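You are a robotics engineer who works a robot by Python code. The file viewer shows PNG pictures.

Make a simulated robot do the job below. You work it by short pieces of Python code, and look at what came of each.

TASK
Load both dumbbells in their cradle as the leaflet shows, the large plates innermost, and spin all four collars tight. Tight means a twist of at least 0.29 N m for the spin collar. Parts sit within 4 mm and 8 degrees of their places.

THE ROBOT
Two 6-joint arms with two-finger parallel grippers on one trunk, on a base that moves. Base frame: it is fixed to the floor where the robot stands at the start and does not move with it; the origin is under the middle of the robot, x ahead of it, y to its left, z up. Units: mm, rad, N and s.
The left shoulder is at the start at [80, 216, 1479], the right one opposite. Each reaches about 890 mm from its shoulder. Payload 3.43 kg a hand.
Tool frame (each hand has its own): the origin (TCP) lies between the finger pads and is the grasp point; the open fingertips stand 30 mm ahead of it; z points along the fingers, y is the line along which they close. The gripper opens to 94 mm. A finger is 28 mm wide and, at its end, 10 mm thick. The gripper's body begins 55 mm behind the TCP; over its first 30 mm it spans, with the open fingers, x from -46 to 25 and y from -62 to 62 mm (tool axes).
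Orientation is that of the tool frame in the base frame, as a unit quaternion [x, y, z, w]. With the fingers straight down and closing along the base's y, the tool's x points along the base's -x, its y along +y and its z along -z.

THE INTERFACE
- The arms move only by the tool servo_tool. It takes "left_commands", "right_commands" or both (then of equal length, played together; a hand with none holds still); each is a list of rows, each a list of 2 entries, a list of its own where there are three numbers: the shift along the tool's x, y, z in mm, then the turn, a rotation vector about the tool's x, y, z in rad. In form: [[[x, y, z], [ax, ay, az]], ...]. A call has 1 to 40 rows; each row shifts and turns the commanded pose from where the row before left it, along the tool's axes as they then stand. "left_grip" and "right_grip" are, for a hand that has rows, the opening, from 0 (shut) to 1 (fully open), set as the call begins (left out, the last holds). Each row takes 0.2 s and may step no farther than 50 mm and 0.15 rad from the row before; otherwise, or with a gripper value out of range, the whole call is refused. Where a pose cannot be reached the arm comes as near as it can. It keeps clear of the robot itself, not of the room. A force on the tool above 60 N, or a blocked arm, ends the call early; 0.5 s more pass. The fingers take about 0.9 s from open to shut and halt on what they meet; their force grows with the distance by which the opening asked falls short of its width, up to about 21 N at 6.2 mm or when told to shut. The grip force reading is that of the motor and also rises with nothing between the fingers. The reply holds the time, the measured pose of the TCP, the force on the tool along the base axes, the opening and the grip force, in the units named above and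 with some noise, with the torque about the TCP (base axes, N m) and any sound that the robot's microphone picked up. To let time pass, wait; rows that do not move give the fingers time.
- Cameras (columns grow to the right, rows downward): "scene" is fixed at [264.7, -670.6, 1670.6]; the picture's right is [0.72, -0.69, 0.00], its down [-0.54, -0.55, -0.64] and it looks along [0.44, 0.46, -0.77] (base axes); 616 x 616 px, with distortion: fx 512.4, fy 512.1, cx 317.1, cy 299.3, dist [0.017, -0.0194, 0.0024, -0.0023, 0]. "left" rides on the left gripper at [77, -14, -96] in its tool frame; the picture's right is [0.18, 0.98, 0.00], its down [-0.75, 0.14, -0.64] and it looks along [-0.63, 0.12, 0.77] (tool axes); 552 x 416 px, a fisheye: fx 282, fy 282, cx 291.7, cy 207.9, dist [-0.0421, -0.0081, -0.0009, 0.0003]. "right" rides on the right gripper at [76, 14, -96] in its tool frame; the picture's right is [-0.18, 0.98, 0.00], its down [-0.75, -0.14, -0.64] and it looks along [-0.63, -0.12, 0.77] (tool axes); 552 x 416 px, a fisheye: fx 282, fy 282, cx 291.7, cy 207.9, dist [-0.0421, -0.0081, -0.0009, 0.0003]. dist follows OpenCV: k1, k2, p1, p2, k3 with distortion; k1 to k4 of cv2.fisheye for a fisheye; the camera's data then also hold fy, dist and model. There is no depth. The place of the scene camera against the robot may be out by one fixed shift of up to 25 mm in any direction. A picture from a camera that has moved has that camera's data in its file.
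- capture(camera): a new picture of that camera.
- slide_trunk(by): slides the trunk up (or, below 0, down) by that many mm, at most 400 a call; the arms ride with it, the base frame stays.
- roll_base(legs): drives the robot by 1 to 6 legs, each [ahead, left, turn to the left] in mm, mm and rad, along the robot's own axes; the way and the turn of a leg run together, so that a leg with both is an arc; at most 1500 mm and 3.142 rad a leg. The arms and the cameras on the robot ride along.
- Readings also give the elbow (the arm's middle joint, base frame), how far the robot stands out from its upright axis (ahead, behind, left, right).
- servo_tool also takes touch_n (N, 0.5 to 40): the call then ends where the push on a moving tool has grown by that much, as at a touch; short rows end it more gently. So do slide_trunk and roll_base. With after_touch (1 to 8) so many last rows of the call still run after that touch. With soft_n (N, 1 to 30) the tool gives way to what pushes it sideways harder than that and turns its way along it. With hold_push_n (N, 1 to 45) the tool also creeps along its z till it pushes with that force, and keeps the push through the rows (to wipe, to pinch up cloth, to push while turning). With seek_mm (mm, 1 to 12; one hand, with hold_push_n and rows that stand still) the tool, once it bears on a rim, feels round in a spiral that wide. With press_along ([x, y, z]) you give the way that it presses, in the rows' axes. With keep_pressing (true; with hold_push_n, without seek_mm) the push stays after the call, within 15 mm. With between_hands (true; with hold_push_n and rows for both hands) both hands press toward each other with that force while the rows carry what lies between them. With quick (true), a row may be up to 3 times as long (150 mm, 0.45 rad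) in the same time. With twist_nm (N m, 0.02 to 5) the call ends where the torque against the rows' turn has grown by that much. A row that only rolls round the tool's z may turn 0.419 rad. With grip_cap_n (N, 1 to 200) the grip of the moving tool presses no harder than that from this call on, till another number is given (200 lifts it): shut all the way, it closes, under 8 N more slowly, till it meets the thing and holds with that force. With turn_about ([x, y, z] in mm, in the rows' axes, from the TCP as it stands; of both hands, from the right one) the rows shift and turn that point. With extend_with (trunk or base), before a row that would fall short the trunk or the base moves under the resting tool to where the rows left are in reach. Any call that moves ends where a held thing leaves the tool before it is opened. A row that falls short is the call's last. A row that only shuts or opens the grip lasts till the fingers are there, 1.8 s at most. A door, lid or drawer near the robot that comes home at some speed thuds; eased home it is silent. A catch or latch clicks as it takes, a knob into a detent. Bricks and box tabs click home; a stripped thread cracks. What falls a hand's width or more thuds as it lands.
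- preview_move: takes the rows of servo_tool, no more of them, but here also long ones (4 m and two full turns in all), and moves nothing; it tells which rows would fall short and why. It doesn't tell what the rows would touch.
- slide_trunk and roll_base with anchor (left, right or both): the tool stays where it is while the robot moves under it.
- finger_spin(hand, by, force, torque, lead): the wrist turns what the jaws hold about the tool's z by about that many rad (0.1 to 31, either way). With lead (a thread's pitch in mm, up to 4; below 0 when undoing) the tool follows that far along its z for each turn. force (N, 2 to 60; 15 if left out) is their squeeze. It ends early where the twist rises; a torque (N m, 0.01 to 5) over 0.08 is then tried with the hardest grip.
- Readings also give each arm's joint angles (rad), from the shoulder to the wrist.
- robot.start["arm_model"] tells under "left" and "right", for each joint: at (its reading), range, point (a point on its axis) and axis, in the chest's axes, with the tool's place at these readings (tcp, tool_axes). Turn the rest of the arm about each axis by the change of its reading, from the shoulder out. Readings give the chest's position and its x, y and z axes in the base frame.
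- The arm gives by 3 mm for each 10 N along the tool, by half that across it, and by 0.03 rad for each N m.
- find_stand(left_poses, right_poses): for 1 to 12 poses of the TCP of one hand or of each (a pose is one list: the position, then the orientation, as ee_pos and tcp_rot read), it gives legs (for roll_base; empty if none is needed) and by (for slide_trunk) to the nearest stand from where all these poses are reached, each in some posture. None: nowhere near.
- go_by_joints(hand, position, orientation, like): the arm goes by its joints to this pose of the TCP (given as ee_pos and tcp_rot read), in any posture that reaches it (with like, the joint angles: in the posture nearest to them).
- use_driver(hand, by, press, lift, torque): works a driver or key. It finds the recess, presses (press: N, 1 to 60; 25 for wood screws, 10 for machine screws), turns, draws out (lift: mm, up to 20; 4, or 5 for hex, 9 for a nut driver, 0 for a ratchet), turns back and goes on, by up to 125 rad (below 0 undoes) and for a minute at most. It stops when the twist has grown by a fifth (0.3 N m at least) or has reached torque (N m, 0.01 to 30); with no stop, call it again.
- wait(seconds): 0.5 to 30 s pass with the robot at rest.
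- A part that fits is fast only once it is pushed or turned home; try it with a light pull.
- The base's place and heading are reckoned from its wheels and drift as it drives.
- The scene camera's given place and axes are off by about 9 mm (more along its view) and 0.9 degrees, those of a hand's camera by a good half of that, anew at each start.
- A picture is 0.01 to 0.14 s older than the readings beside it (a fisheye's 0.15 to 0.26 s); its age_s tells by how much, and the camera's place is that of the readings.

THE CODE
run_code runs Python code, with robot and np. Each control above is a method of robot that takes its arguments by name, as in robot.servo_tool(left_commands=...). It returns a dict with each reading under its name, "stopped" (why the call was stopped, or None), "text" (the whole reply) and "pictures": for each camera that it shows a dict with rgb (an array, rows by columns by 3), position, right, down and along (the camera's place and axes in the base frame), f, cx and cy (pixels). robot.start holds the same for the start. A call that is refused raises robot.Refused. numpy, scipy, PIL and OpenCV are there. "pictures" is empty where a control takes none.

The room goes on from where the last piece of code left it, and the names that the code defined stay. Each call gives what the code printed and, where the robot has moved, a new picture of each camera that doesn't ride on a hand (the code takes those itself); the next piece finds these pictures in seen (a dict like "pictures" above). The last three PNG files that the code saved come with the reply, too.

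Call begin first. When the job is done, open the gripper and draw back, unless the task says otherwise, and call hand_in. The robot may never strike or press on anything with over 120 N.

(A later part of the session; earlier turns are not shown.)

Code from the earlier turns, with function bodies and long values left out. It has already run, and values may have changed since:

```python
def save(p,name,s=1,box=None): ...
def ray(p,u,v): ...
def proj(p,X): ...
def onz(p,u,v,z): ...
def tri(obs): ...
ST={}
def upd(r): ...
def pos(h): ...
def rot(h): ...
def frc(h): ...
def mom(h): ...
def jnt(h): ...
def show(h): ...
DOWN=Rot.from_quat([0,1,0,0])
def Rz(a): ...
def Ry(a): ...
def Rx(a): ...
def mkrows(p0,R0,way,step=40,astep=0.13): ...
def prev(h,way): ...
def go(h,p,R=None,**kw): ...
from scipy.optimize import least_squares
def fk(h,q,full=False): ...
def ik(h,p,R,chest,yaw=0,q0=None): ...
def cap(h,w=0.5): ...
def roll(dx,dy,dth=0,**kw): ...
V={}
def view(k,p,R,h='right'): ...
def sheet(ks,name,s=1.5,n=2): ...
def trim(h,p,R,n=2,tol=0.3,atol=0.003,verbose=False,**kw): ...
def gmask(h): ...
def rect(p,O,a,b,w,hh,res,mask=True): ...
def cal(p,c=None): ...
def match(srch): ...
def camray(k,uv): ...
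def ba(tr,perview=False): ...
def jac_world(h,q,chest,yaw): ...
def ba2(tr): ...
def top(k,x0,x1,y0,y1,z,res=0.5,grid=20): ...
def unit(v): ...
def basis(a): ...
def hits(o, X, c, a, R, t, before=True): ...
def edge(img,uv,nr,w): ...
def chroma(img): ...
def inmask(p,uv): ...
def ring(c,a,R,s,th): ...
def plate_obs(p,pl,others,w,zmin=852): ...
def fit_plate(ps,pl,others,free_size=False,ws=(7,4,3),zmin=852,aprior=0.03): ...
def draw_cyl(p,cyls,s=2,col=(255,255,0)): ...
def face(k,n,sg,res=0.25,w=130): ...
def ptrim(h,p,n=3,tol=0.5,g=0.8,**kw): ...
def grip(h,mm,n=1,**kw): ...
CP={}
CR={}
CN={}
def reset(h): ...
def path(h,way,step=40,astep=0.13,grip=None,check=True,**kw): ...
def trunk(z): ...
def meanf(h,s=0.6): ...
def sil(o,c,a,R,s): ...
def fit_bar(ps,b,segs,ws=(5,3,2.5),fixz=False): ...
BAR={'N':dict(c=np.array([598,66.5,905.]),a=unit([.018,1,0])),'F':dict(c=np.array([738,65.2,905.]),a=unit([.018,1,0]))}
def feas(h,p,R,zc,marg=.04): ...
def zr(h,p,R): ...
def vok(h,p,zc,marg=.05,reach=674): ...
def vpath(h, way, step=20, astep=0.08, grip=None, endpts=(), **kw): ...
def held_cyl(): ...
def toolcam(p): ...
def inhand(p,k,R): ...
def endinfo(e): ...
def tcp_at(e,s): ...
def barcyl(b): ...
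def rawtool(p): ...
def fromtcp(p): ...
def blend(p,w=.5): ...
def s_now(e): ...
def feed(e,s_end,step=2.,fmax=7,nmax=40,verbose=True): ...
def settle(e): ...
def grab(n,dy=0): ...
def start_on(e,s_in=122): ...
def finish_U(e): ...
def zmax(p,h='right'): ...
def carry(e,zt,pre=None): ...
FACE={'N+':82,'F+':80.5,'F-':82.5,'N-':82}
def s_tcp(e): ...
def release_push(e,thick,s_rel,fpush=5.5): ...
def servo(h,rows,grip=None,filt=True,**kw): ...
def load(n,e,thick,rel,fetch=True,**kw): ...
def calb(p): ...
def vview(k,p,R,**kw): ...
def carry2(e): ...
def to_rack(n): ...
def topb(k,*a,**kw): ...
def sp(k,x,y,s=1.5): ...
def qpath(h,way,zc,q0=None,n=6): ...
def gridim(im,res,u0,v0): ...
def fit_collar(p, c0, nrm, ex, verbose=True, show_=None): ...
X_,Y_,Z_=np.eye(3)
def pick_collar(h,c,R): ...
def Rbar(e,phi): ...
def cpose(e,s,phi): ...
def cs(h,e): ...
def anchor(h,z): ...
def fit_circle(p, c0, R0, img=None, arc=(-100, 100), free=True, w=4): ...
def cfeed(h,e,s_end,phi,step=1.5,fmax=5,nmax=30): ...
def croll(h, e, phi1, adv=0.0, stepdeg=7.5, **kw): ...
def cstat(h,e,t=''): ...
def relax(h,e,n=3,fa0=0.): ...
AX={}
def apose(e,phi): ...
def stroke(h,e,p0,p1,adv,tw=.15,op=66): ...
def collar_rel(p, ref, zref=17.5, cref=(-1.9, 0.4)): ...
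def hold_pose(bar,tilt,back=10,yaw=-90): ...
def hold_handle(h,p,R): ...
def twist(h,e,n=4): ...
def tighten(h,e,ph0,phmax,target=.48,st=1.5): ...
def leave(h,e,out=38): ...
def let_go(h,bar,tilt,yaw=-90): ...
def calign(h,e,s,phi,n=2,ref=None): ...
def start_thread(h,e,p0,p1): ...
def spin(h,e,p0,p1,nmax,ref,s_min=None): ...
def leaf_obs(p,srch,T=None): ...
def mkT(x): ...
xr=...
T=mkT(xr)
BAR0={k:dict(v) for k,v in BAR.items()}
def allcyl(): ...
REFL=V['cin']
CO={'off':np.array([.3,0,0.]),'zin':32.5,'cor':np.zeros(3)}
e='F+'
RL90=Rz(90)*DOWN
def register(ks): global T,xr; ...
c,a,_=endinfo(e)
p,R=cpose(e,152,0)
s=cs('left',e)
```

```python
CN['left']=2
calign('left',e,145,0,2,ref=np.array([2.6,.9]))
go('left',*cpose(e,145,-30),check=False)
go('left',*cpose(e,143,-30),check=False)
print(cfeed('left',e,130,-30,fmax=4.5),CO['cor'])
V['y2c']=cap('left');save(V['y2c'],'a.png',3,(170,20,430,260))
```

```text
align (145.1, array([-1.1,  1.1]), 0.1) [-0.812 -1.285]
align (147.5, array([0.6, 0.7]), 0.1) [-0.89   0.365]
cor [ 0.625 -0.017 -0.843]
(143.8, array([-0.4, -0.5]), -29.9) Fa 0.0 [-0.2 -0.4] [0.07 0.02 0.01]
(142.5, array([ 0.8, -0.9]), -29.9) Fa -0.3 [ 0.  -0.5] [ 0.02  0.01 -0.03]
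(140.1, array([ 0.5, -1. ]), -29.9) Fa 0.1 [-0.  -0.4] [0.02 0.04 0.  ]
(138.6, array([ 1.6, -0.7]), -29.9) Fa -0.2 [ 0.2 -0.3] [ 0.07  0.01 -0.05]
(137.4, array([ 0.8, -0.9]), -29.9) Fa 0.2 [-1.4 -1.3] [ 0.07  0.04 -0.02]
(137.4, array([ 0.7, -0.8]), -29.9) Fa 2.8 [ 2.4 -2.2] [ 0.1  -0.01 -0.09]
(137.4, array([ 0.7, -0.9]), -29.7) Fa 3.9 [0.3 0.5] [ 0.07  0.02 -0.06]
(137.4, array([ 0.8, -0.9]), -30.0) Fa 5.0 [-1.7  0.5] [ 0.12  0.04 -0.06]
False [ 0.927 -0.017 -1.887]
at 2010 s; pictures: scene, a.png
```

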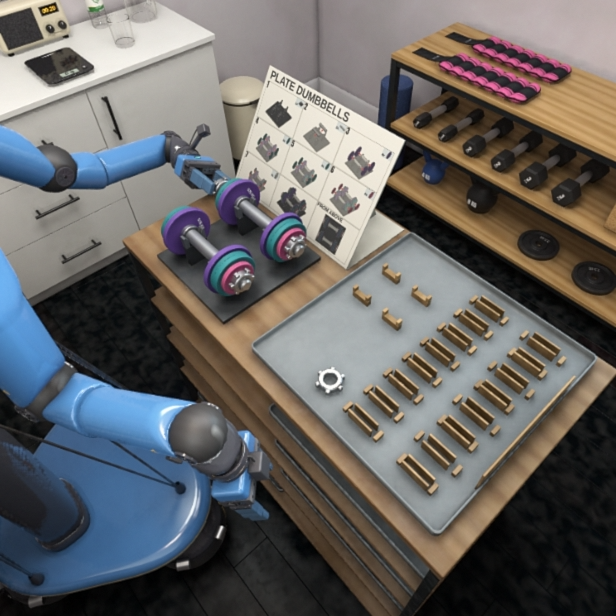

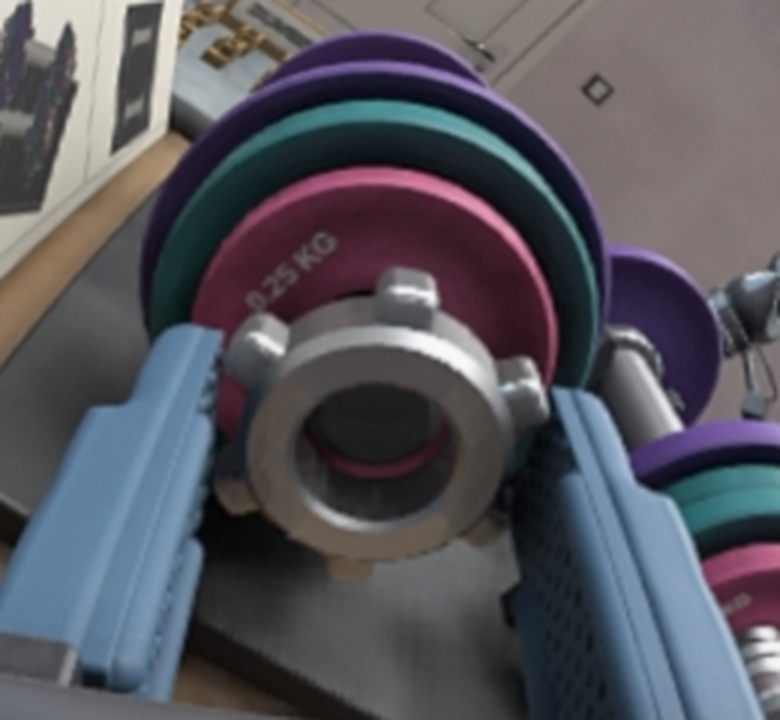

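```python
ok=start_thread('left',e,-30,30);print(ok)
X=CP['left']+CR['left'].apply(CO['off'])-c;print(X@a-32.5,X-(X@a)*a,cs('left',e))
V['y4l']=cap('left');save(V['y4l'],'a.png',3,(170,20,430,260))
```

```text
(137.0, array([ 1. , -0.9]), -10.1) Fa 6.6 [ 0.1 -1. ] twist 0.032 gap 53.4
 (136.1, array([ 1.1, -1.4]), 9.9) Fa 5.1 [ 2.  -1.1] twist 0.078 gap 53.4
 (135.8, array([ 1.4, -1.3]), 29.9) Fa 5.0 [1.6 1. ] twist 0.060 gap 53.4
pull (135.8, array([ 1.1, -1.3]), 29.8) Fa -0.8 [2.  1.4] twist 0.028 gap 53.4
pull (135.8, array([ 1.1, -1.3]), 29.8) Fa -2.5 [0.8 1.8] twist 0.058 gap 53.4
pull (135.8, array([ 1.3, -1.3]), 29.8) Fa -2.6 [0.4 1.5] twist 0.029 gap 53.4
pull (135.8, array([ 1.3, -1.3]), 29.8) Fa -5.2 [0.6 1.6] twist 0.043 gap 53.4
True
136.49849835489158 [ 1.498 -0.041 -0.578] (135.8, array([ 1.2, -1.3]), 29.9)
at 2027 s; pictures: scene, a.png
```

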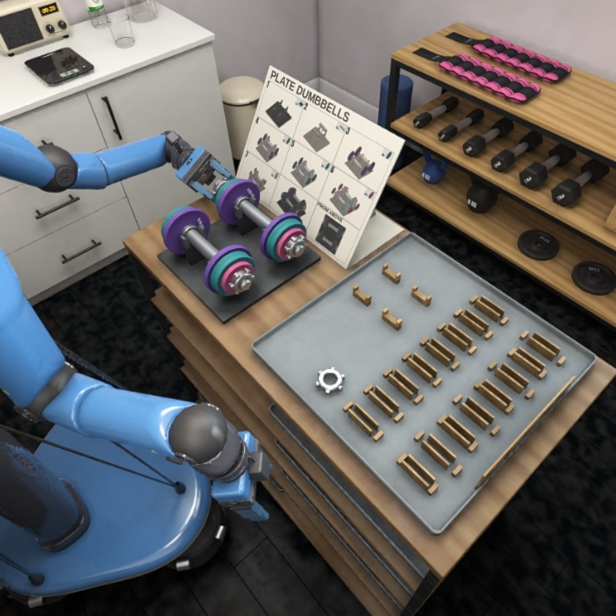

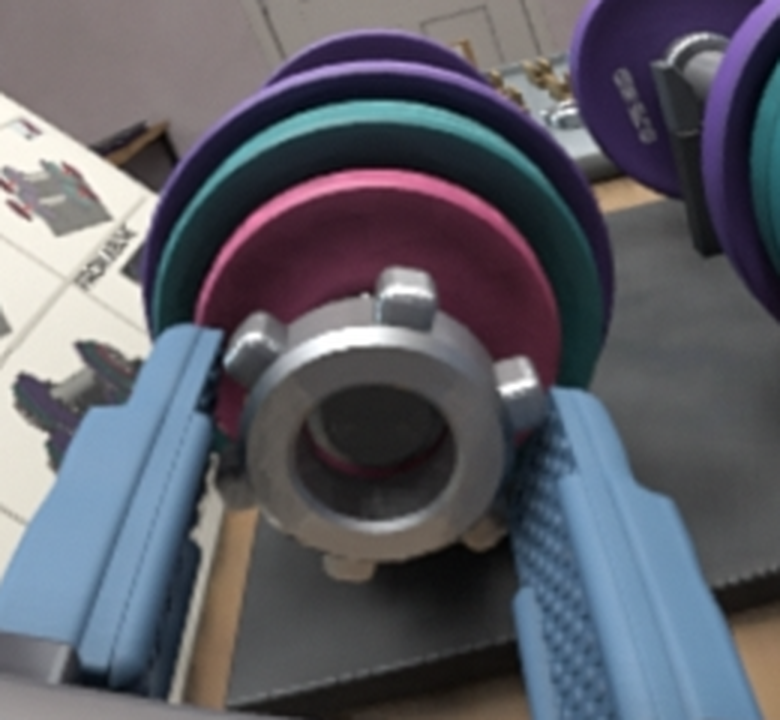

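```python
def stroke(h,e,p0,p1,adv,tw=.15,op=66):
    c,a,_=endinfo(e)
    grip(h,op)
    p,R=apose(e,p0);r=go(h,p,R,astep=.14,check=False,filt=True)
    assert not r['stopped']
    grip(h,0);f0=meanf(h,.5);g0=ST[h+'_finger_gap'];m0=mom(h)@a
    r=croll(h,e,p1,adv=adv,twist_nm=tw);stop=r['stopped'];f1=meanf(h,.5);m1=mom(h)@a
    fm=(f0+f1)/2;fl=fm-(fm@a)*a;AX['lat']=AX['lat']+np.clip(fl*.06,-.3,.3)
    AX['s']-=adv
    print(cs(h,e),'s %.1f'%AX['s'],'gap',g0,'F0',f0.round(1),'F1',f1.round(1),'tw %.2f %.2f'%(m0,m1),AX['lat'][[0,2]].round(1))
    if max(np.linalg.norm(f0),np.linalg.norm(f1))>12: return 'force'
    return stop
def spin(h,e,p0,p1,nmax,ref,cref):
    for i in range(nmax):
        if stroke(h,e,p0,p1,1.06): return i
        if i%4==3:
            V['y8']=cap(h,0);x,cst=collar_rel(V['y8'],ref,17.5,cref);print('   in hand',x,cst)
    return False
AX['s']=136.3;AX['lat']=np.array([1.2,0,-.8]);CO['off']=np.zeros(3)
print(spin('left',e,-30,30,26,V['y4l'],(.5,1.2)))
V['y8']=cap('left');cstat('left',e);save(V['y8'],'a.png',3,(170,20,430,260))
```

```text
(134.6, array([ 1.5, -0.9]), 30.1) s 135.2 gap 53.5 F0 [-0.5  0.9  1. ] F1 [ 2.   1.2 -0.3] tw -0.01 0.06 [ 1.2 -0.8]
(134.7, array([1.1, 0. ]), 29.9) s 134.2 gap 53.4 F0 [ 0.2 -0.2  1.4] F1 [-0.4  0.1  0.9] tw -0.00 0.04 [ 1.2 -0.7]
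(133.8, array([ 2.2, -1.7]), 29.9) s 133.1 gap 53.5 F0 [-0.4  0.4  0.2] F1 [ 1.6 -1.8  0.2] tw 0.00 0.03 [ 1.3 -0.7]
(133.0, array([ 1.3, -0.9]), 30.0) s 132.1 gap 53.6 F0 [0.2 0.3 1.3] F1 [-0.3  0.1  0.9] tw -0.02 0.03 [ 1.3 -0.6]
   in hand [-0.2  1.2 17.5] 0.031
(130.8, array([ 1.1, -0.7]), 29.9) s 131.0 gap 53.4 F0 [-0.6  0.5  1.1] F1 [ 1.7 -1.3  1.5] tw -0.02 0.03 [ 1.3 -0.6]
(130.7, array([ 1.6, -1.5]), 30.0) s 129.9 gap 53.4 F0 [-0.3  0.3  0.9] F1 [ 1.6 -1.9  0.8] tw 0.01 0.01 [ 1.3 -0.5]
(130.3, array([1.7, 1.6]), 30.1) s 128.9 gap 53.2 F0 [-0.2 -0.1  1.6] F1 [-2.3 -2.   0.6] tw -0.01 -0.00 [ 1.3 -0.4]
(128.7, array([1.7, 1.3]), 30.1) s 127.8 gap 53.6 F0 [-1.7 -1.   0.1] F1 [-3.  -1.9  0.7] tw 0.01 -0.01 [ 1.1 -0.4]
   in hand [-1.1  1.2 17.4] 0.058
(128.2, array([ 1. , -0.4]), 29.9) s 126.8 gap 53.5 F0 [-0.8 -0.4  0. ] F1 [-0.6  0.  -0. ] tw 0.02 0.04 [ 1.1 -0.4]
(126.4, array([ 1.3, -2. ]), 29.8) s 125.7 gap 53.5 F0 [-0.4 -0.   1.3] F1 [ 0.3 -0.2 -0.1] tw -0.00 -0.01 [ 1.1 -0.4]
(123.3, array([ 1.3, -1.2]), 30.0) s 124.6 gap 53.4 F0 [-0.2  0.2  1.3] F1 [ 2.  -1.7  0.8] tw -0.04 0.04 [ 1.1 -0.3]
(124.3, array([ 1. , -0.8]), 30.2) s 123.6 gap 53.6 F0 [-0.6  0.4  1.1] F1 [2.  1.1 1. ] tw 0.00 0.02 [ 1.2 -0.3]
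   in hand [ 0.2  1.1 17.2] 0.053
(123.2, array([1.5, 0.8]), 30.2) s 122.5 gap 53.5 F0 [-0.6  0.2  1.4] F1 [ 0.3 -0.   0.8] tw 0.03 0.02 [ 1.2 -0.2]
(122.5, array([ 2.8, -1.6]), 30.2) s 121.5 gap 53.1 F0 [-0.9  0.1  1.1] F1 [-0.4 -0.1  0.3] tw 0.03 0.02 [ 1.1 -0.1]
(121.1, array([ 1.5, -1. ]), 30.2) s 120.4 gap 53.2 F0 [-0.5  0.2  1.6] F1 [0.4 0.  1.2] tw 0.01 0.07 [ 1.1 -0.1]
(119.8, array([1. , 1.6]), 30.1) s 119.3 gap 53.5 F0 [ 1.6 -1.2  1.7] F1 [ 2.2 -1.2  0.8] tw -0.04 0.03 [1.3 0. ]
   in hand [-0.8  1.1 16.6] 0.183
(119.1, array([1. , 0.1]), 30.3) s 118.3 gap 53.1 F0 [-1.  -0.1 -0. ] F1 [ 1.5 -1.8 -0.1] tw -0.01 0.01 [1.3 0. ]
(117.1, array([-0.3,  1.7]), 30.0) s 117.2 gap 53.2 F0 [ 2.2 -1.6  1.4] F1 [-1.8 -2.   1.3] tw -0.02 0.04 [1.3 0.1]
(117.1, array([ 0.9, -0.4]), 30.0) s 116.2 gap 53.3 F0 [-0.2  0.2  1.2] F1 [ 0.8 -1.6 -0.1] tw 0.01 -0.02 [1.3 0.1]
(116.7, array([ 1. , -0.1]), 30.0) s 115.1 gap 53.4 F0 [-0.5  0.1  1.2] F1 [-0.8  0.1  0. ] tw -0.01 0.01 [1.3 0.2]
   in hand [-0.3  1.1 17.3] 0.192
(115.6, array([0.8, 0.9]), 30.1) s 114.0 gap 53.6 F0 [-1.  -0.3  1.6] F1 [-1.6  1.4  1.1] tw -0.02 0.01 [1.2 0.2]
(114.4, array([0.7, 0.4]), 29.9) s 113.0 gap 53.5 F0 [-0.   0.1  1.2] F1 [-0.3 -0.1  1.2] tw 0.00 -0.01 [1.2 0.3]
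(114.2, array([1. , 0.8]), 30.5) s 111.9 gap 53.2 F0 [-0.8 -0.3  1. ] F1 [0.5 0.4 3.5] tw -0.02 0.05 [1.2 0.4]
STOP stopped in row 4 (left hand): the torque grew by the amount asked; the commanded pose is now the measured one
(114.1, array([-0.1,  1.1]), -18.5) s 110.9 gap 53.4 F0 [-0.2  0.   1. ] F1 [0.1 0.2 0.8] tw -0.01 0.11 [1.2 0.5]
23
 (114.1, array([-0.1,  1.1]), -18.5) Fa -0.1 [0.3 1. ] twist 0.107 gap 53.4
at 2200 s; pictures: scene, a.png
```

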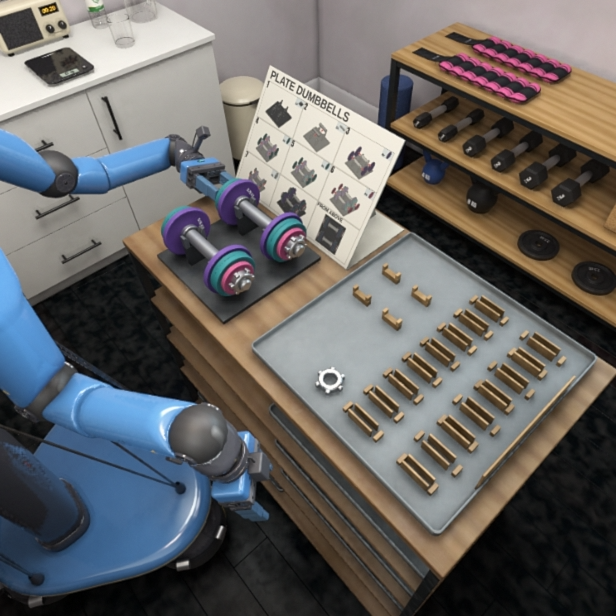

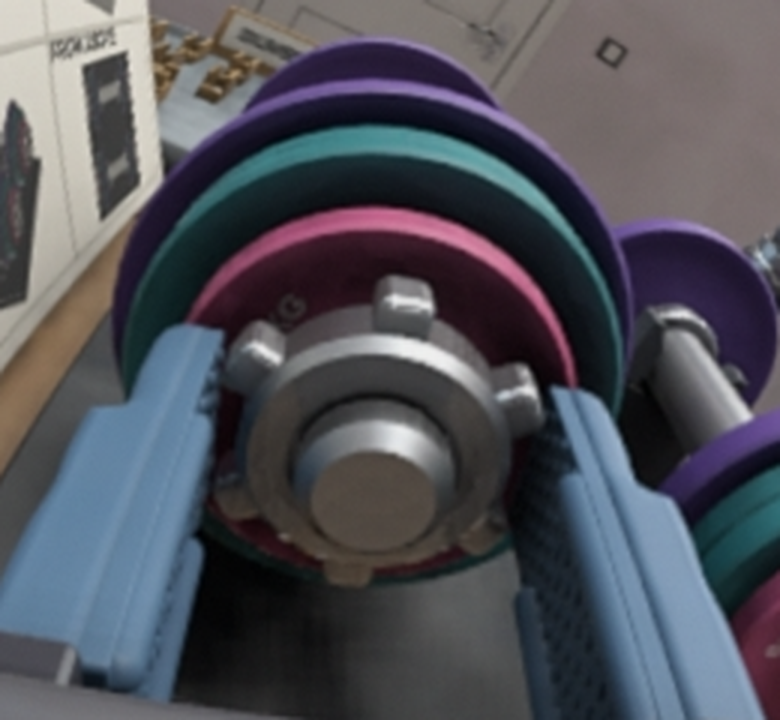

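```python
reset('right');show('right')
p,R=hold_pose('F',40,yaw=90);p2,_=hold_pose('F',40,120,yaw=90);p1,_=hold_pose('F',40,55,yaw=90)
way=[([400,-480,930],Rz(-60)*Ry(-35)*DOWN),([470,-500,1040],Rz(-55)*Ry(-60)*Rz(30)*DOWN),([690,-250,1050],Rz(-20)*Ry(-55)*Rz(70)*DOWN),([700,-20,1060],Rz(5)*Ry(-55)*Rz(90)*DOWN),(p2+[20,0,20],Ry(-10)*R),(p1,R)]
qpath('right',[(CP['right'],CR['right'])]+way+[(p,R)],1300)
prev('right',way+[(p,R)])
```

```text
t=2200.3 right p [ 372.7 -369.6  836.9] z [ 0.187 -0.18  -0.966] y [0.704 0.71  0.004] F [0.3 0.3 0.4] M [0.01 0.   0.01] gap 67.3 gf 0.1 stop None
[ 400. -480.  930.] [ 1.19 -0.01  2.23  0.09 -1.61 -0.13] err 0.0 elbow [ 243. -120.  937.]
[ 470. -500. 1040.] [ 1.08  0.04  2.34  0.12 -1.33 -0.62] err 0.0 elbow [ 255. -135.  939.]
[ 690. -250. 1050.] [ 0.31  0.14  2.31 -0.02 -1.49 -1.21] err 0.0 elbow [ 314. -118.  946.]
[ 700.  -20. 1060.] [-0.2   0.13  2.36 -0.08 -1.54 -1.51] err 0.0 elbow [316. -75. 946.]
[ 685.906   61.989 1014.292] [-0.5   0.14  2.23 -0.38 -1.56 -1.22] err 0.0 elbow [308. -50. 946.]
[707.671  60.848 944.499] [-0.44  0.17  2.02 -0.28 -1.54 -1.21] err 0.0 elbow [320. -51. 949.]
[736.586  60.059 910.027] [-0.41  0.19  1.87 -0.27 -1.41 -1.2 ] err 0.0 elbow [329. -50. 951.]
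every row is in reach
at 2200 s; pictures: scene
```

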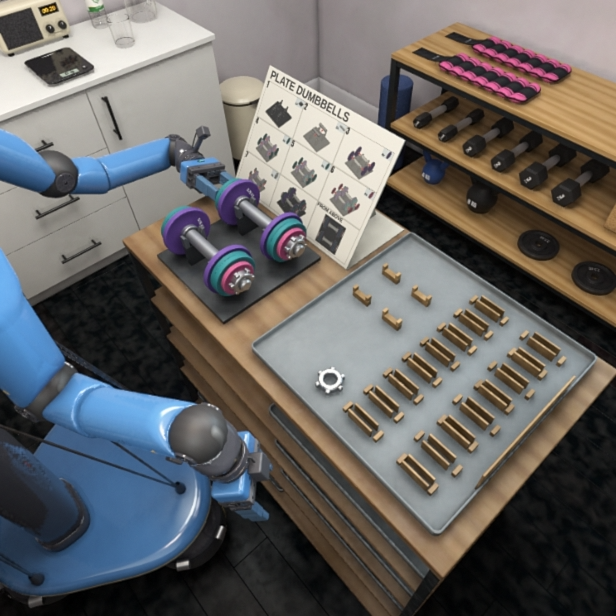

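```python
grip('left',66);ph=cs('left',e)[2]
path('right',way,step=25,astep=.1,grip=52/94);show('right');show('left');print(ST['chest position'])
CN['right']=1;go('right',p1-R.apply([0,0,3]),R);go('right',p1,R)
V['hr']=cap('right');save(draw_cyl(calb(V['hr']),barcyl(BAR['F']),2),'a.png')
b2=dict(BAR['F']);print(fit_bar([calb(V['hr'])],b2,[(-35,20,14)],fixz=True),b2,BAR['F'])
```

```text
t=2211.6 right p [707.8  61.2 946.7] z [ 0.643 -0.014 -0.766] y [-0.766  0.021 -0.643] F [-0.5  0.1 -0.3] M [-0.02 -0.02  0.01] gap 52.6 gf 0.2 stop None
t=2211.6 left p [746.8 206.5 902.5] z [-0.03  -1.     0.003] y [-0.948  0.029  0.318] F [-0.8  0.1 -0.1] M [-0.01  0.    0.02] gap 66.4 gf 0.1 stop None
[155.8, 126.8, 1301.1]
(array([13.976]), 55, np.float64(0.15717551155939308)) {'c': array([742.283,  59.889, 901.866]), 'a': array([ 0.026,  1.   , -0.   ])} {'c': array([742.511,  59.883, 901.866]), 'a': array([0.027, 1.   , 0.   ])}
at 2213 s; pictures: scene, a.png
```

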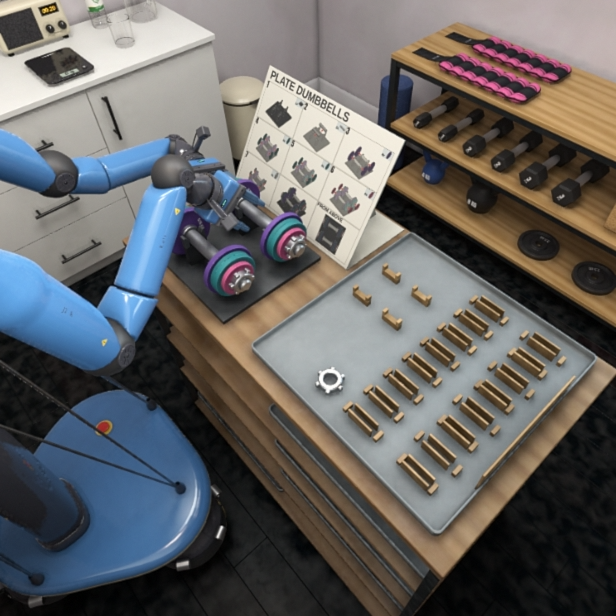

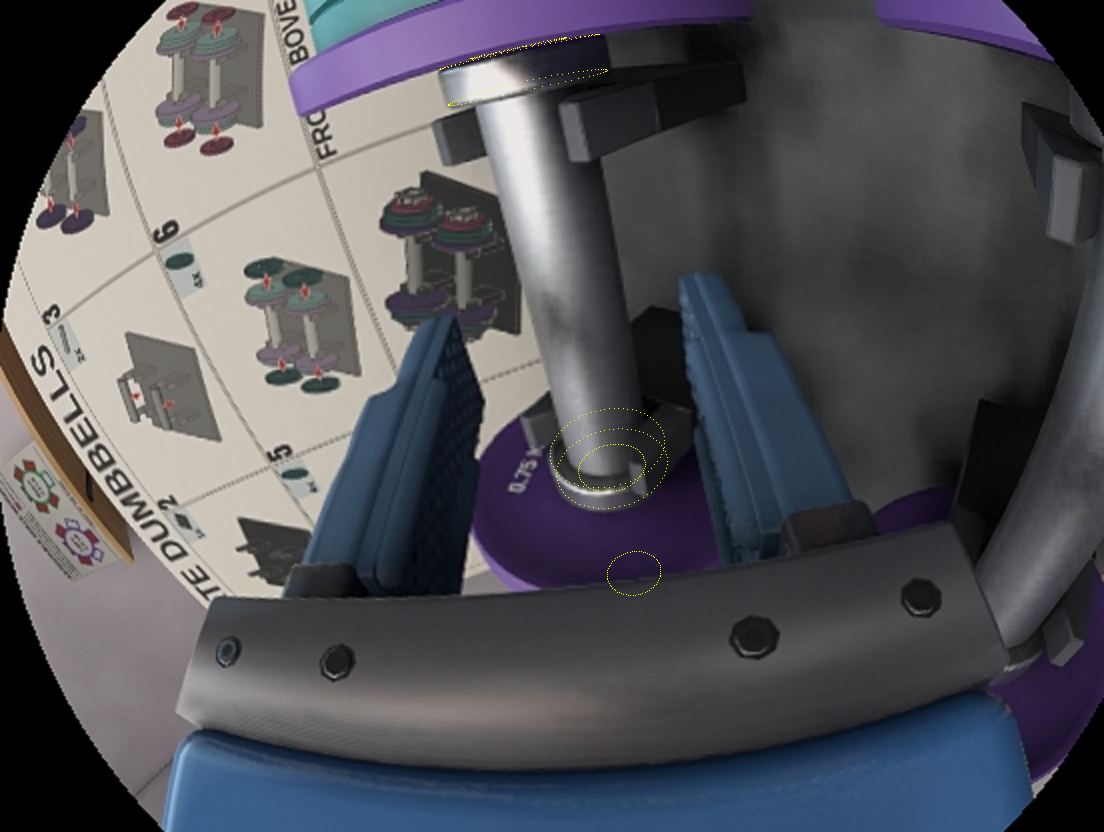

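```python
hold_handle('right',p,R)
AX['s']=113.5;AX['lat']=np.array([1.2,0,0.]);CN['left']=1
for ds in(2,1,0):
    pp,RR=apose(e,ph+1);go('left',pp+a*ds,RR,check=False)
grip('left',0);cstat('left',e)
V['t0']=cap('left',0)
print(tighten('left',e,ph+1,30))
V['t1']=cap('left',0)
save(np.hstack([V[k]['rgb'][20:260,170:430] for k in('t0','t1')]),'a.png',3)
```

```text
t=2216.6 right p [736.1  60.6 910.5] z [ 0.641 -0.016 -0.768] y [-0.767  0.02  -0.641] F [-0.2 -0.6  0.5] M [ 0.04  0.03 -0.01] gap 27.9 gf 20.5 stop None
[-0.25  0.14  0.83]
 (113.1, array([1. , 0.5]), -17.8) Fa -1.3 [-1.5 -0.1] twist 0.146 gap 53.8
phi -17.6 meas -18.0 twist 0.145 other -0.069 [-1.2 -0.5  0. ]
phi -16.1 meas -16.4 twist 0.226 other -0.098 [-1.1  0.3  0.6]
phi -14.6 meas -15.3 twist 0.266 other -0.132 [-2.2  0.8  1.5]
phi -13.1 meas -13.7 twist 0.383 other -0.210 [-4.7  0.6  1.9]
phi -11.6 meas -12.3 twist 0.473 other -0.217 [-2.5  1.2  0.4]
phi -10.1 meas -11.1 twist 0.524 other -0.247 [-3.7  0.6  1.5]
(True, -10.100000000000001)
at 2232 s; pictures: scene, a.png
```

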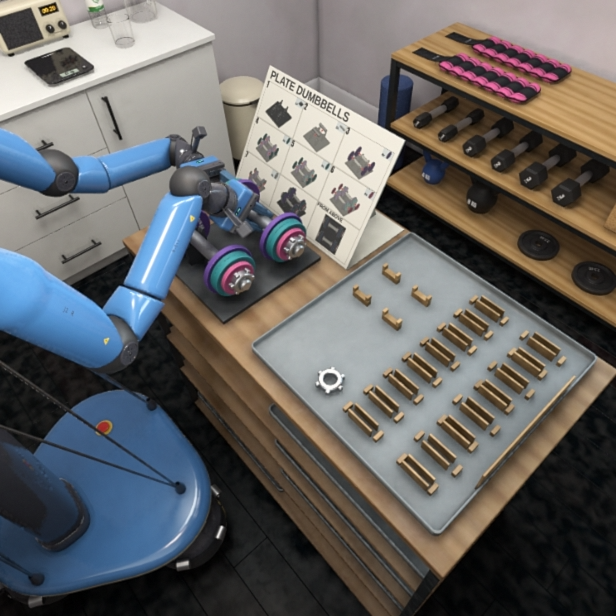

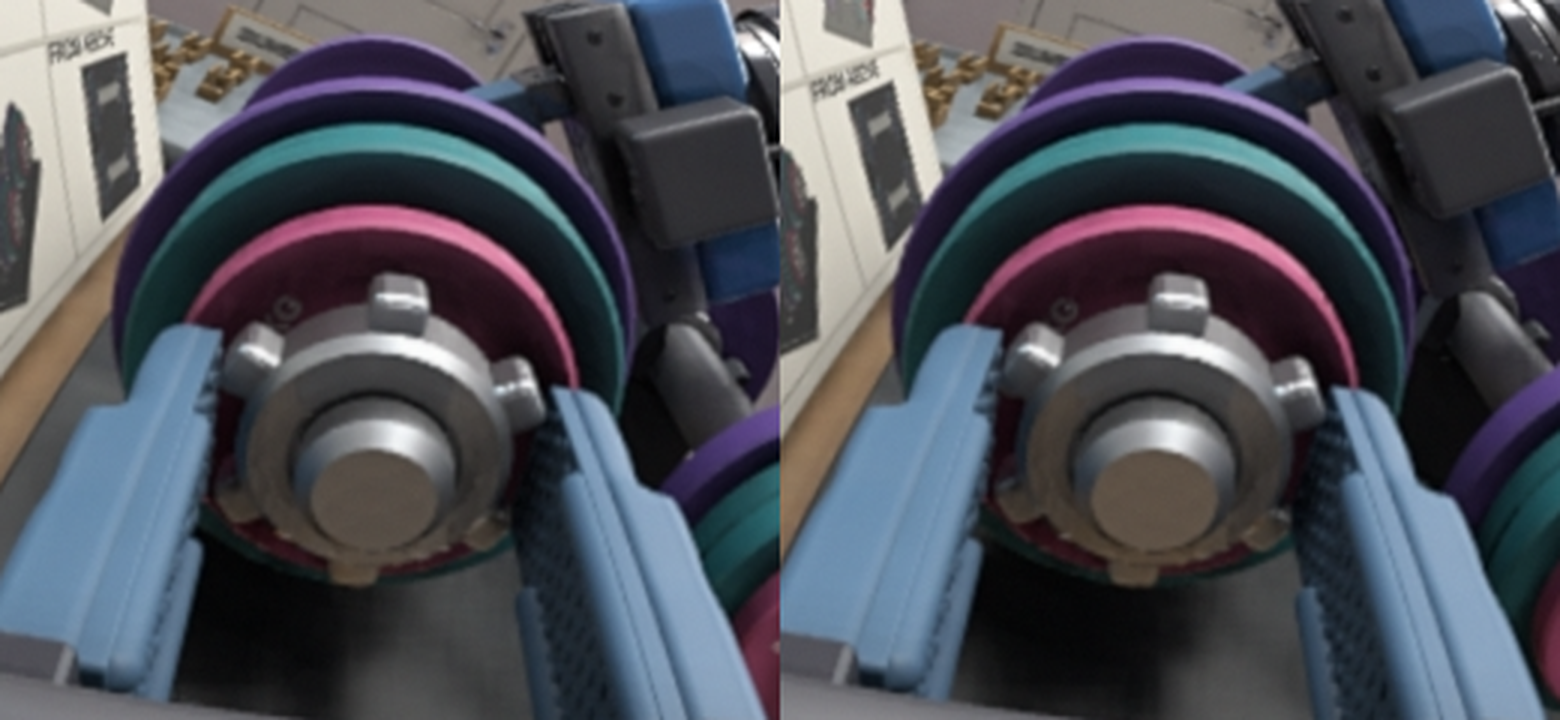

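```python
grip('left',68)
grip('right',52);reset('right')
r=go('right',p1,R,step=8,touch_n=5);assert not r['stopped']
path('right',way[-2::-1][:4]+[([380,-380,960],Rz(-55)*Ry(-45)*DOWN)],step=25,astep=.1);show('right')
leave('left',e);save(V['left'+e],'a.png',1.5)
trunk(1400);reset('left');reset('right');show('left')
anchor('left',1450)
path('left',[([770,235,1040],Rx(-35)*RL90),([740,150,1040],Rz(45)*Ry(-10)*DOWN),([700,30,1020],Rz(20)*DOWN)],step=25,astep=.1)
roll(0,-165);reset('left');reset('right');show('left');show('right')
```

```text
Traceback (most recent call last):
  File "code100", line 5, in <module>
    path('right',way[-2::-1][:4]+[([380,-380,960],Rz(-55)*Ry(-45)*DOWN)],step=25,astep=.1);show('right')
    ~~~~^^^^^^^^^^^^^^^^^^^^^^^^^^^^^^^^^^^^^^^^^^^^^^^^^^^^^^^^^^^^^^^^^^^^^^^^^^^^^^^^^^
  File "code24", line 21, in path
    if not t.startswith('every row is in reach'): raise RuntimeError(t)
                                                  ^^^^^^^^^^^^^^^^^^^^^
RuntimeError: right hand would fall short: row 16, 17 (row 16: the arm would meet the robot's body; short by 5.0 mm and 0.017 rad; no clear posture reaches the last pose from here; it does with the base 71.0 mm ahead and 71.0 to the left; it does with the tool turned by [0.209, 0.157, 0.0] rad about the base axes; with extend_with the robot looks for a place from which the rows are in reach)
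at 2237 s; pictures: scene
```

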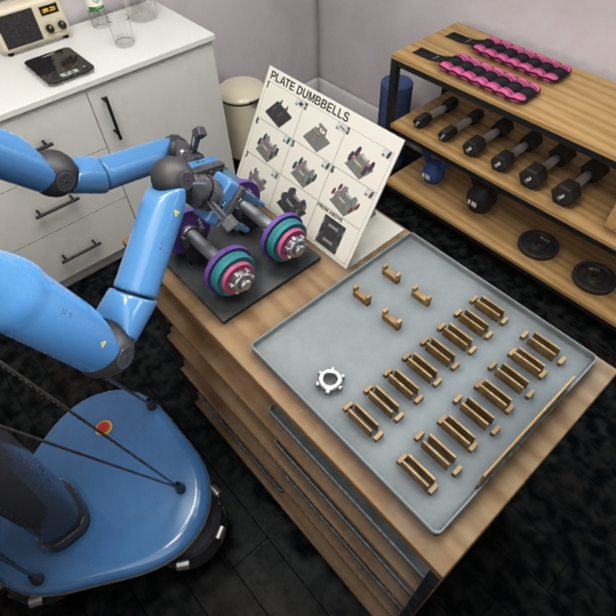

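```python
wayR=way
path('right',way[-2::-1]+[([375,-470,900],Rz(-65)*Ry(-30)*DOWN)],step=25,astep=.1);show('right')
leave('left',e);save(V['left'+e],'a.png',1.5)
trunk(1400);reset('left');reset('right');show('left')
anchor('left',1450)
path('left',[([770,235,1040],Rx(-35)*RL90),([740,150,1040],Rz(45)*Ry(-10)*DOWN),([700,30,1020],Rz(20)*DOWN)],step=25,astep=.1)
roll(0,-165);reset('left');reset('right');show('left');show('right')
```

```text
t=2246.1 right p [ 376.7 -470.5  897.3] z [ 0.216 -0.457 -0.863] y [0.907 0.421 0.005] F [ 0.2 -0.9  0.2] M [-0.02  0.06  0.02] gap 52.1 gf 0.0 stop None
t=2253.0 left p [ 748.9  245.1 1090.4] z [-0.032 -0.999 -0.002] y [-0.999  0.032 -0.01 ] F [ 0.3 -0.3 -0.2] M [ 0.02 -0.01  0.02] gap 68.0 gf 0.0 stop None
base [154.1, -40.0, -0.012] None
t=2262.5 left p [ 702.7 -139.5 1019.3] z [-0.004  0.001 -1.   ] y [-0.347  0.938  0.003] F [ 0.3 -0.1  0.2] M [ 0.02  0.   -0.01] gap 68.0 gf 0.0 stop None
t=2262.5 right p [ 379.4 -638.8 1044.2] z [ 0.217 -0.456 -0.863] y [0.906 0.423 0.004] F [-0.5 -0.4 -0.7] M [ 0.03  0.   -0.01] gap 52.1 gf 0.0 stop None
at 2263 s; pictures: scene, a.png
```

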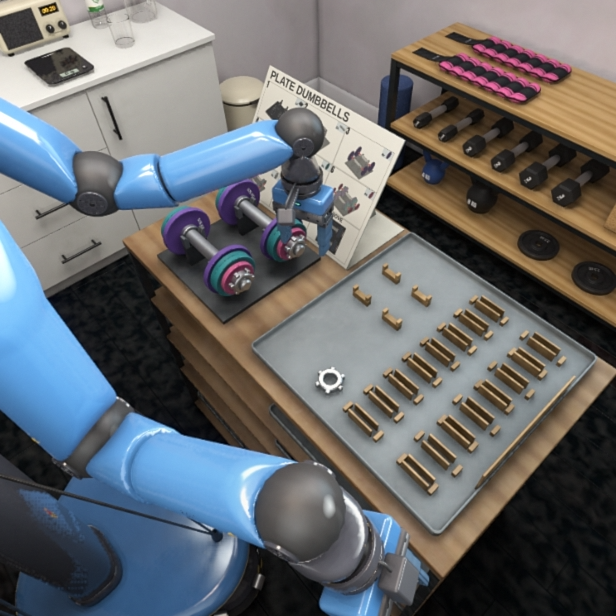

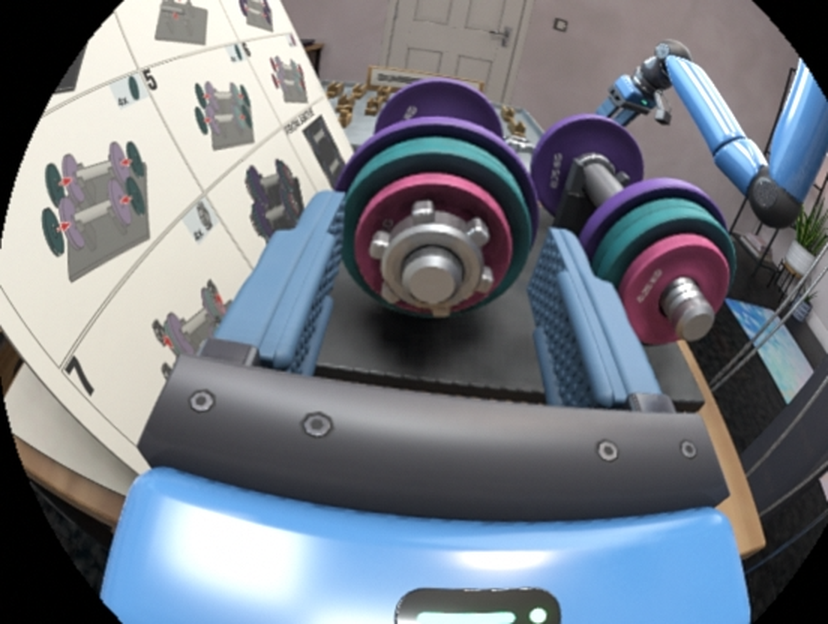

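```python
c3=T([594,-310.5,839.5]);print(c3)
RC3=Rz(-25)*DOWN
vpath('left',[([640,-250,1000],DOWN),([*c3[:2],960],RC3),([*c3[:2],905],RC3)],step=25,astep=.12,grip=66/94,endpts=[[*c3[:2],853],[*c3[:2],940]]);show('left');print(ST['chest position'],pos('right'))
CN['left']=1
for d in(2,0): go('left',[*c3[:2],905+d],RC3,check=False)
V['c8']=cap('left');c3m,an=fit_collar(calb(V['c8']),c3,Z_,X_,show_='b.png');save(V['c8'],'a.png',1.5)
```

```text
[ 595.947 -314.901  839.366]
t=2268.7 left p [ 595.9 -313.9  905.6] z [ 0.005 -0.003 -1.   ] y [ 0.422  0.907 -0.001] F [-0.5 -0.1 -0.1] M [-0.01  0.   -0.02] gap 65.6 gf 0.1 stop None
[156.7, -39.4, 1310.1] [ 378.8 -636.5  908.1]
collar [ 597.285 -311.965  839.366] R 14.10 lobes -25.3 res 0.20
at 2270 s; pictures: scene, b.png, a.png
```

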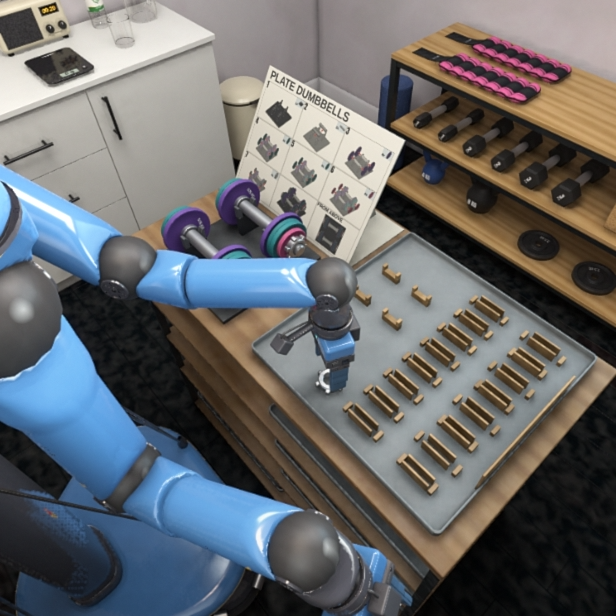

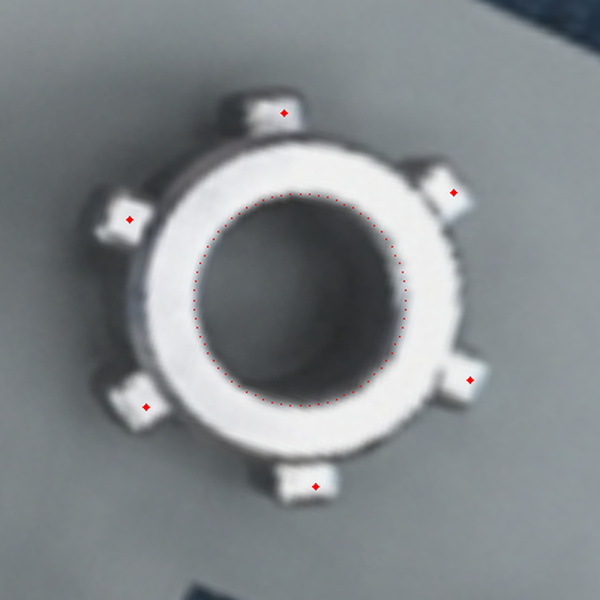

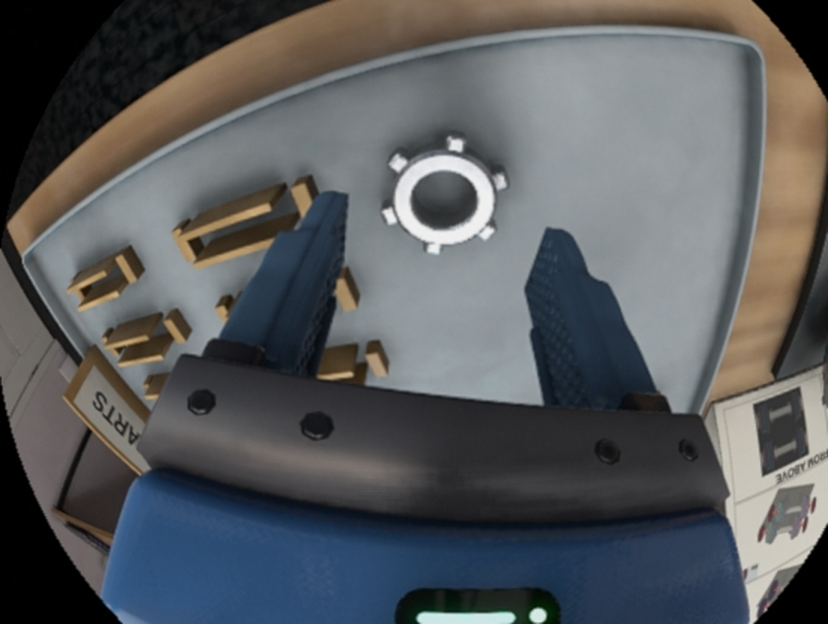

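```python
pick_collar('left',c3m-np.array([.42,.91,0])*.8,RC3)
x,cst=collar_rel(V['cin'],REFL,17.5,(.5,1.2));print(x,cst)
cc,an=fit_collar(toolcam(V['cin']),[0,0,17.5],-Z_,X_,show_='b.png')
vpath('left',[([*c3m[:2],975],None),([680,-200,1020],DOWN),([720,-80,1040],DOWN)],step=25,astep=.1)
if ST['chest position'][2]<1490: anchor('left',1495)
go('left',[720,-80,1040],Ry(-25)*DOWN)
roll(0,180);reset('left');reset('right')
view('n1',[740,150,1045],Rz(-20)*Ry(-35)*DOWN,'left')
view('n2',[750,60,1050],Rz(10)*Ry(-35)*DOWN,'left')
view('n3',[740,100,1040],Rz(-10)*Ry(-20)*DOWN,'left')
register(['n1','n2','n3'])
e='N+';CO={'off':np.array([x[0]-.2,0,0.]),'zin':32.5,'cor':np.zeros(3)}
c,a,_=endinfo(e);p,R=cpose(e,152,0);print(p)
qpath('left',[([700,230,1020],Rx(-15)*RL90),([660,245,1010],Rx(-45)*RL90),([p[0],p[1]+5,1000],R)],1495)
qpath('left',[([p[0],p[1]+5,1000],R),(p,R),cpose(e,112,-30),cpose(e,112,30)],1420,q0=[.2,.3,0,1,1.5,-1.7,1.5])
```

```text
tool-frame STOPPED stopped in row 11 (left hand): the force on the tool changed by as much as was asked; the commanded pose now lies on the row's line, as far along as the tool got
floor at TCP z 854.5 [ 0.   -0.12  0.78]
[-0.22  0.21 -0.22] [ 597.7 -313.3  857.2]
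t=2278.6 left p [ 598.1 -313.5  857.1] z [-0.004  0.009 -1.   ] y [0.431 0.902 0.006] F [-0.1 -0.1 -1. ] M [ 0.04 -0.01  0.02] gap 53.4 gf 21.2 stop None
[0.23 0.08 0.09]
[ 0.14  0.12 -1.61] 53.4
[-0.7  1.2 16.2] 0.301
collar [-0.864  1.585 17.5  ] R 14.21 lobes 3.1 res 0.13
base [156.8, 140.4, -0.014] None
n1 [ 0.1 -2.5  0. ] [-0.196 -0.069 -0.101] [157.7, 139.9, 1498.4]
n2 [ 0.5  0.3 -0.3] [ 0.011  0.06  -0.127] [157.7, 139.8, 1498.4]
n3 [0.  0.8 0. ] [-0.045  0.341 -0.154] [157.6, 139.9, 1498.4]
[ 5.485 -4.055  0.14  -0.399] 687 0.3247071723742181
[ 5.486 -4.129  0.18  -0.392] 663 0.31227399732426875
{'N': {'c': array([604.698,  63.061, 902.18 ]), 'a': array([0.032, 0.999, 0.   ])}, 'F': {'c': array([743.686,  60.81 , 902.18 ]), 'a': array([0.028, 1.   , 0.   ])}}
[610.571 247.467 903.08 ]
[ 660.  245. 1010.] [ 0.1   0.18  1.54  0.8  -1.73  1.62] err 0.0 elbow [ 342.  363. 1145.]
[ 610.571  252.467 1000.   ] [ 0.28  0.2   1.01  1.46 -1.85  1.19] err 0.0 elbow [ 343.  383. 1147.]
[610.571 247.467 903.08 ] [ 0.27  0.24  0.88  1.44 -1.83  1.1 ] err 0.0 elbow [ 357.  385. 1077.]
[609.748 207.473 902.96 ] [ 0.17  0.2   0.92  1.49 -1.74  1.64] err 0.0 elbow [ 348.  371. 1073.]
[608.848 207.502 902.96 ] [ 0.17  0.2   0.93  1.49 -1.74  0.6 ] err 0.0 elbow [ 347.  371. 1072.]
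at 2299 s; pictures: scene, b.png
```

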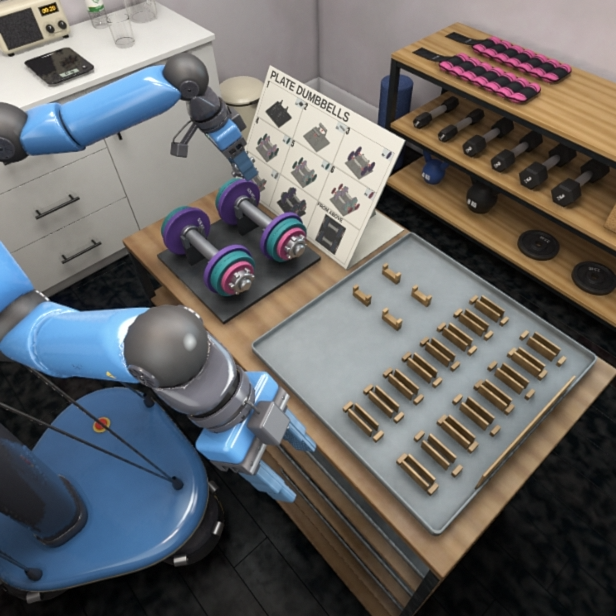

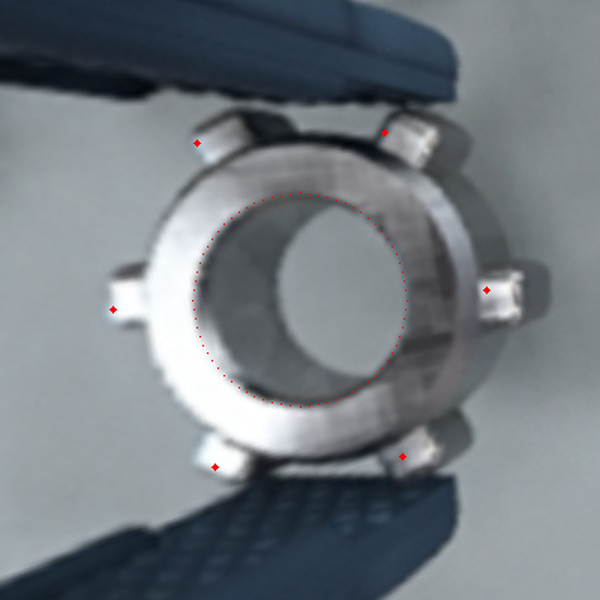

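```python
CO['off']=np.array([-1.,0,0]);p,R=cpose(e,152,0)
path('left',[([730,180,1030],Rz(45)*Ry(-10)*DOWN),([700,230,1020],Rx(-15)*RL90),([660,245,1010],Rx(-45)*RL90),([p[0],p[1]+5,1000],R)],step=20,astep=.08)
anchor('left',1420);show('left');print(pos('right'))
go('left',p+[0,0,35],R,step=10,touch_n=4);go('left',p,R,step=5,touch_n=4);show('left');s=cs('left',e);print(s)
assert not ST['stopped']
CN['left']=2
calign('left',e,145,0,2,ref=np.array([2.6,.9]))
assert np.linalg.norm(CO['cor'])<4
go('left',*cpose(e,145,-30),check=False)
go('left',*cpose(e,143,-30),check=False)
print(cfeed('left',e,130,-30,fmax=4.5),CO['cor'])
V['y2d']=cap('left');save(np.hstack([V[k]['rgb'][20:260,170:430] for k in('y2c','y2d')]),'a.png',3)
```

```text
t=2310.4 left p [ 610.1  253.8 1001.2] z [-0.031 -1.     0.001] y [-1.     0.031  0.001] F [-0.5 -0.6 -0.8] M [ 0.07  0.   -0.02] gap 53.4 gf 20.8 stop None
[ 381.5 -455.5 1016.3]
t=2315.2 left p [610.9 246.9 904. ] z [-0.029 -1.    -0.005] y [-1.     0.029 -0.003] F [ 0.3  0.7 -2.5] M [ 0.03  0.   -0.05] gap 53.4 gf 20.8 stop None
(151.4, array([0.4, 0.7]), 0.2)
align (146.2, array([ 0.3, -0.5]), 0.1) [-0.936  1.428]
align (146.5, array([-0.4, -1.7]), -0.2) [-0.041  0.028]
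cor [-0.867  0.028 -0.578]
(144.0, array([-0. , -0.3]), -29.9) Fa -0.0 [ 0.1 -0.3] [ 0.08 -0.02  0.02]
(141.8, array([0., 0.]), -29.9) Fa -0.1 [ 0.2 -0.2] [ 0.04 -0.02 -0.01]
(140.9, array([-1.2, -0.3]), -29.9) Fa 0.1 [ 0.  -0.4] [ 0.05 -0.01  0.  ]
(139.6, array([-0.1, -0.3]), -29.9) Fa -0.2 [-0.2  0. ] [ 0.04 -0.03  0.  ]
(136.7, array([-0. , -0.1]), -30.1) Fa -0.9 [-0.6 -0.7] [ 0.02  0.07 -0.02]
(136.6, array([ 0. , -0.1]), -30.2) Fa 3.1 [-1.  -2.3] [ 0.01  0.04 -0.03]
(136.6, array([-0. , -0.1]), -30.1) Fa 6.1 [-1.5  0.8] [-0.03  0.04  0.  ]
False [-1.155  0.028 -1.481]
at 2327 s; pictures: scene, a.png
```

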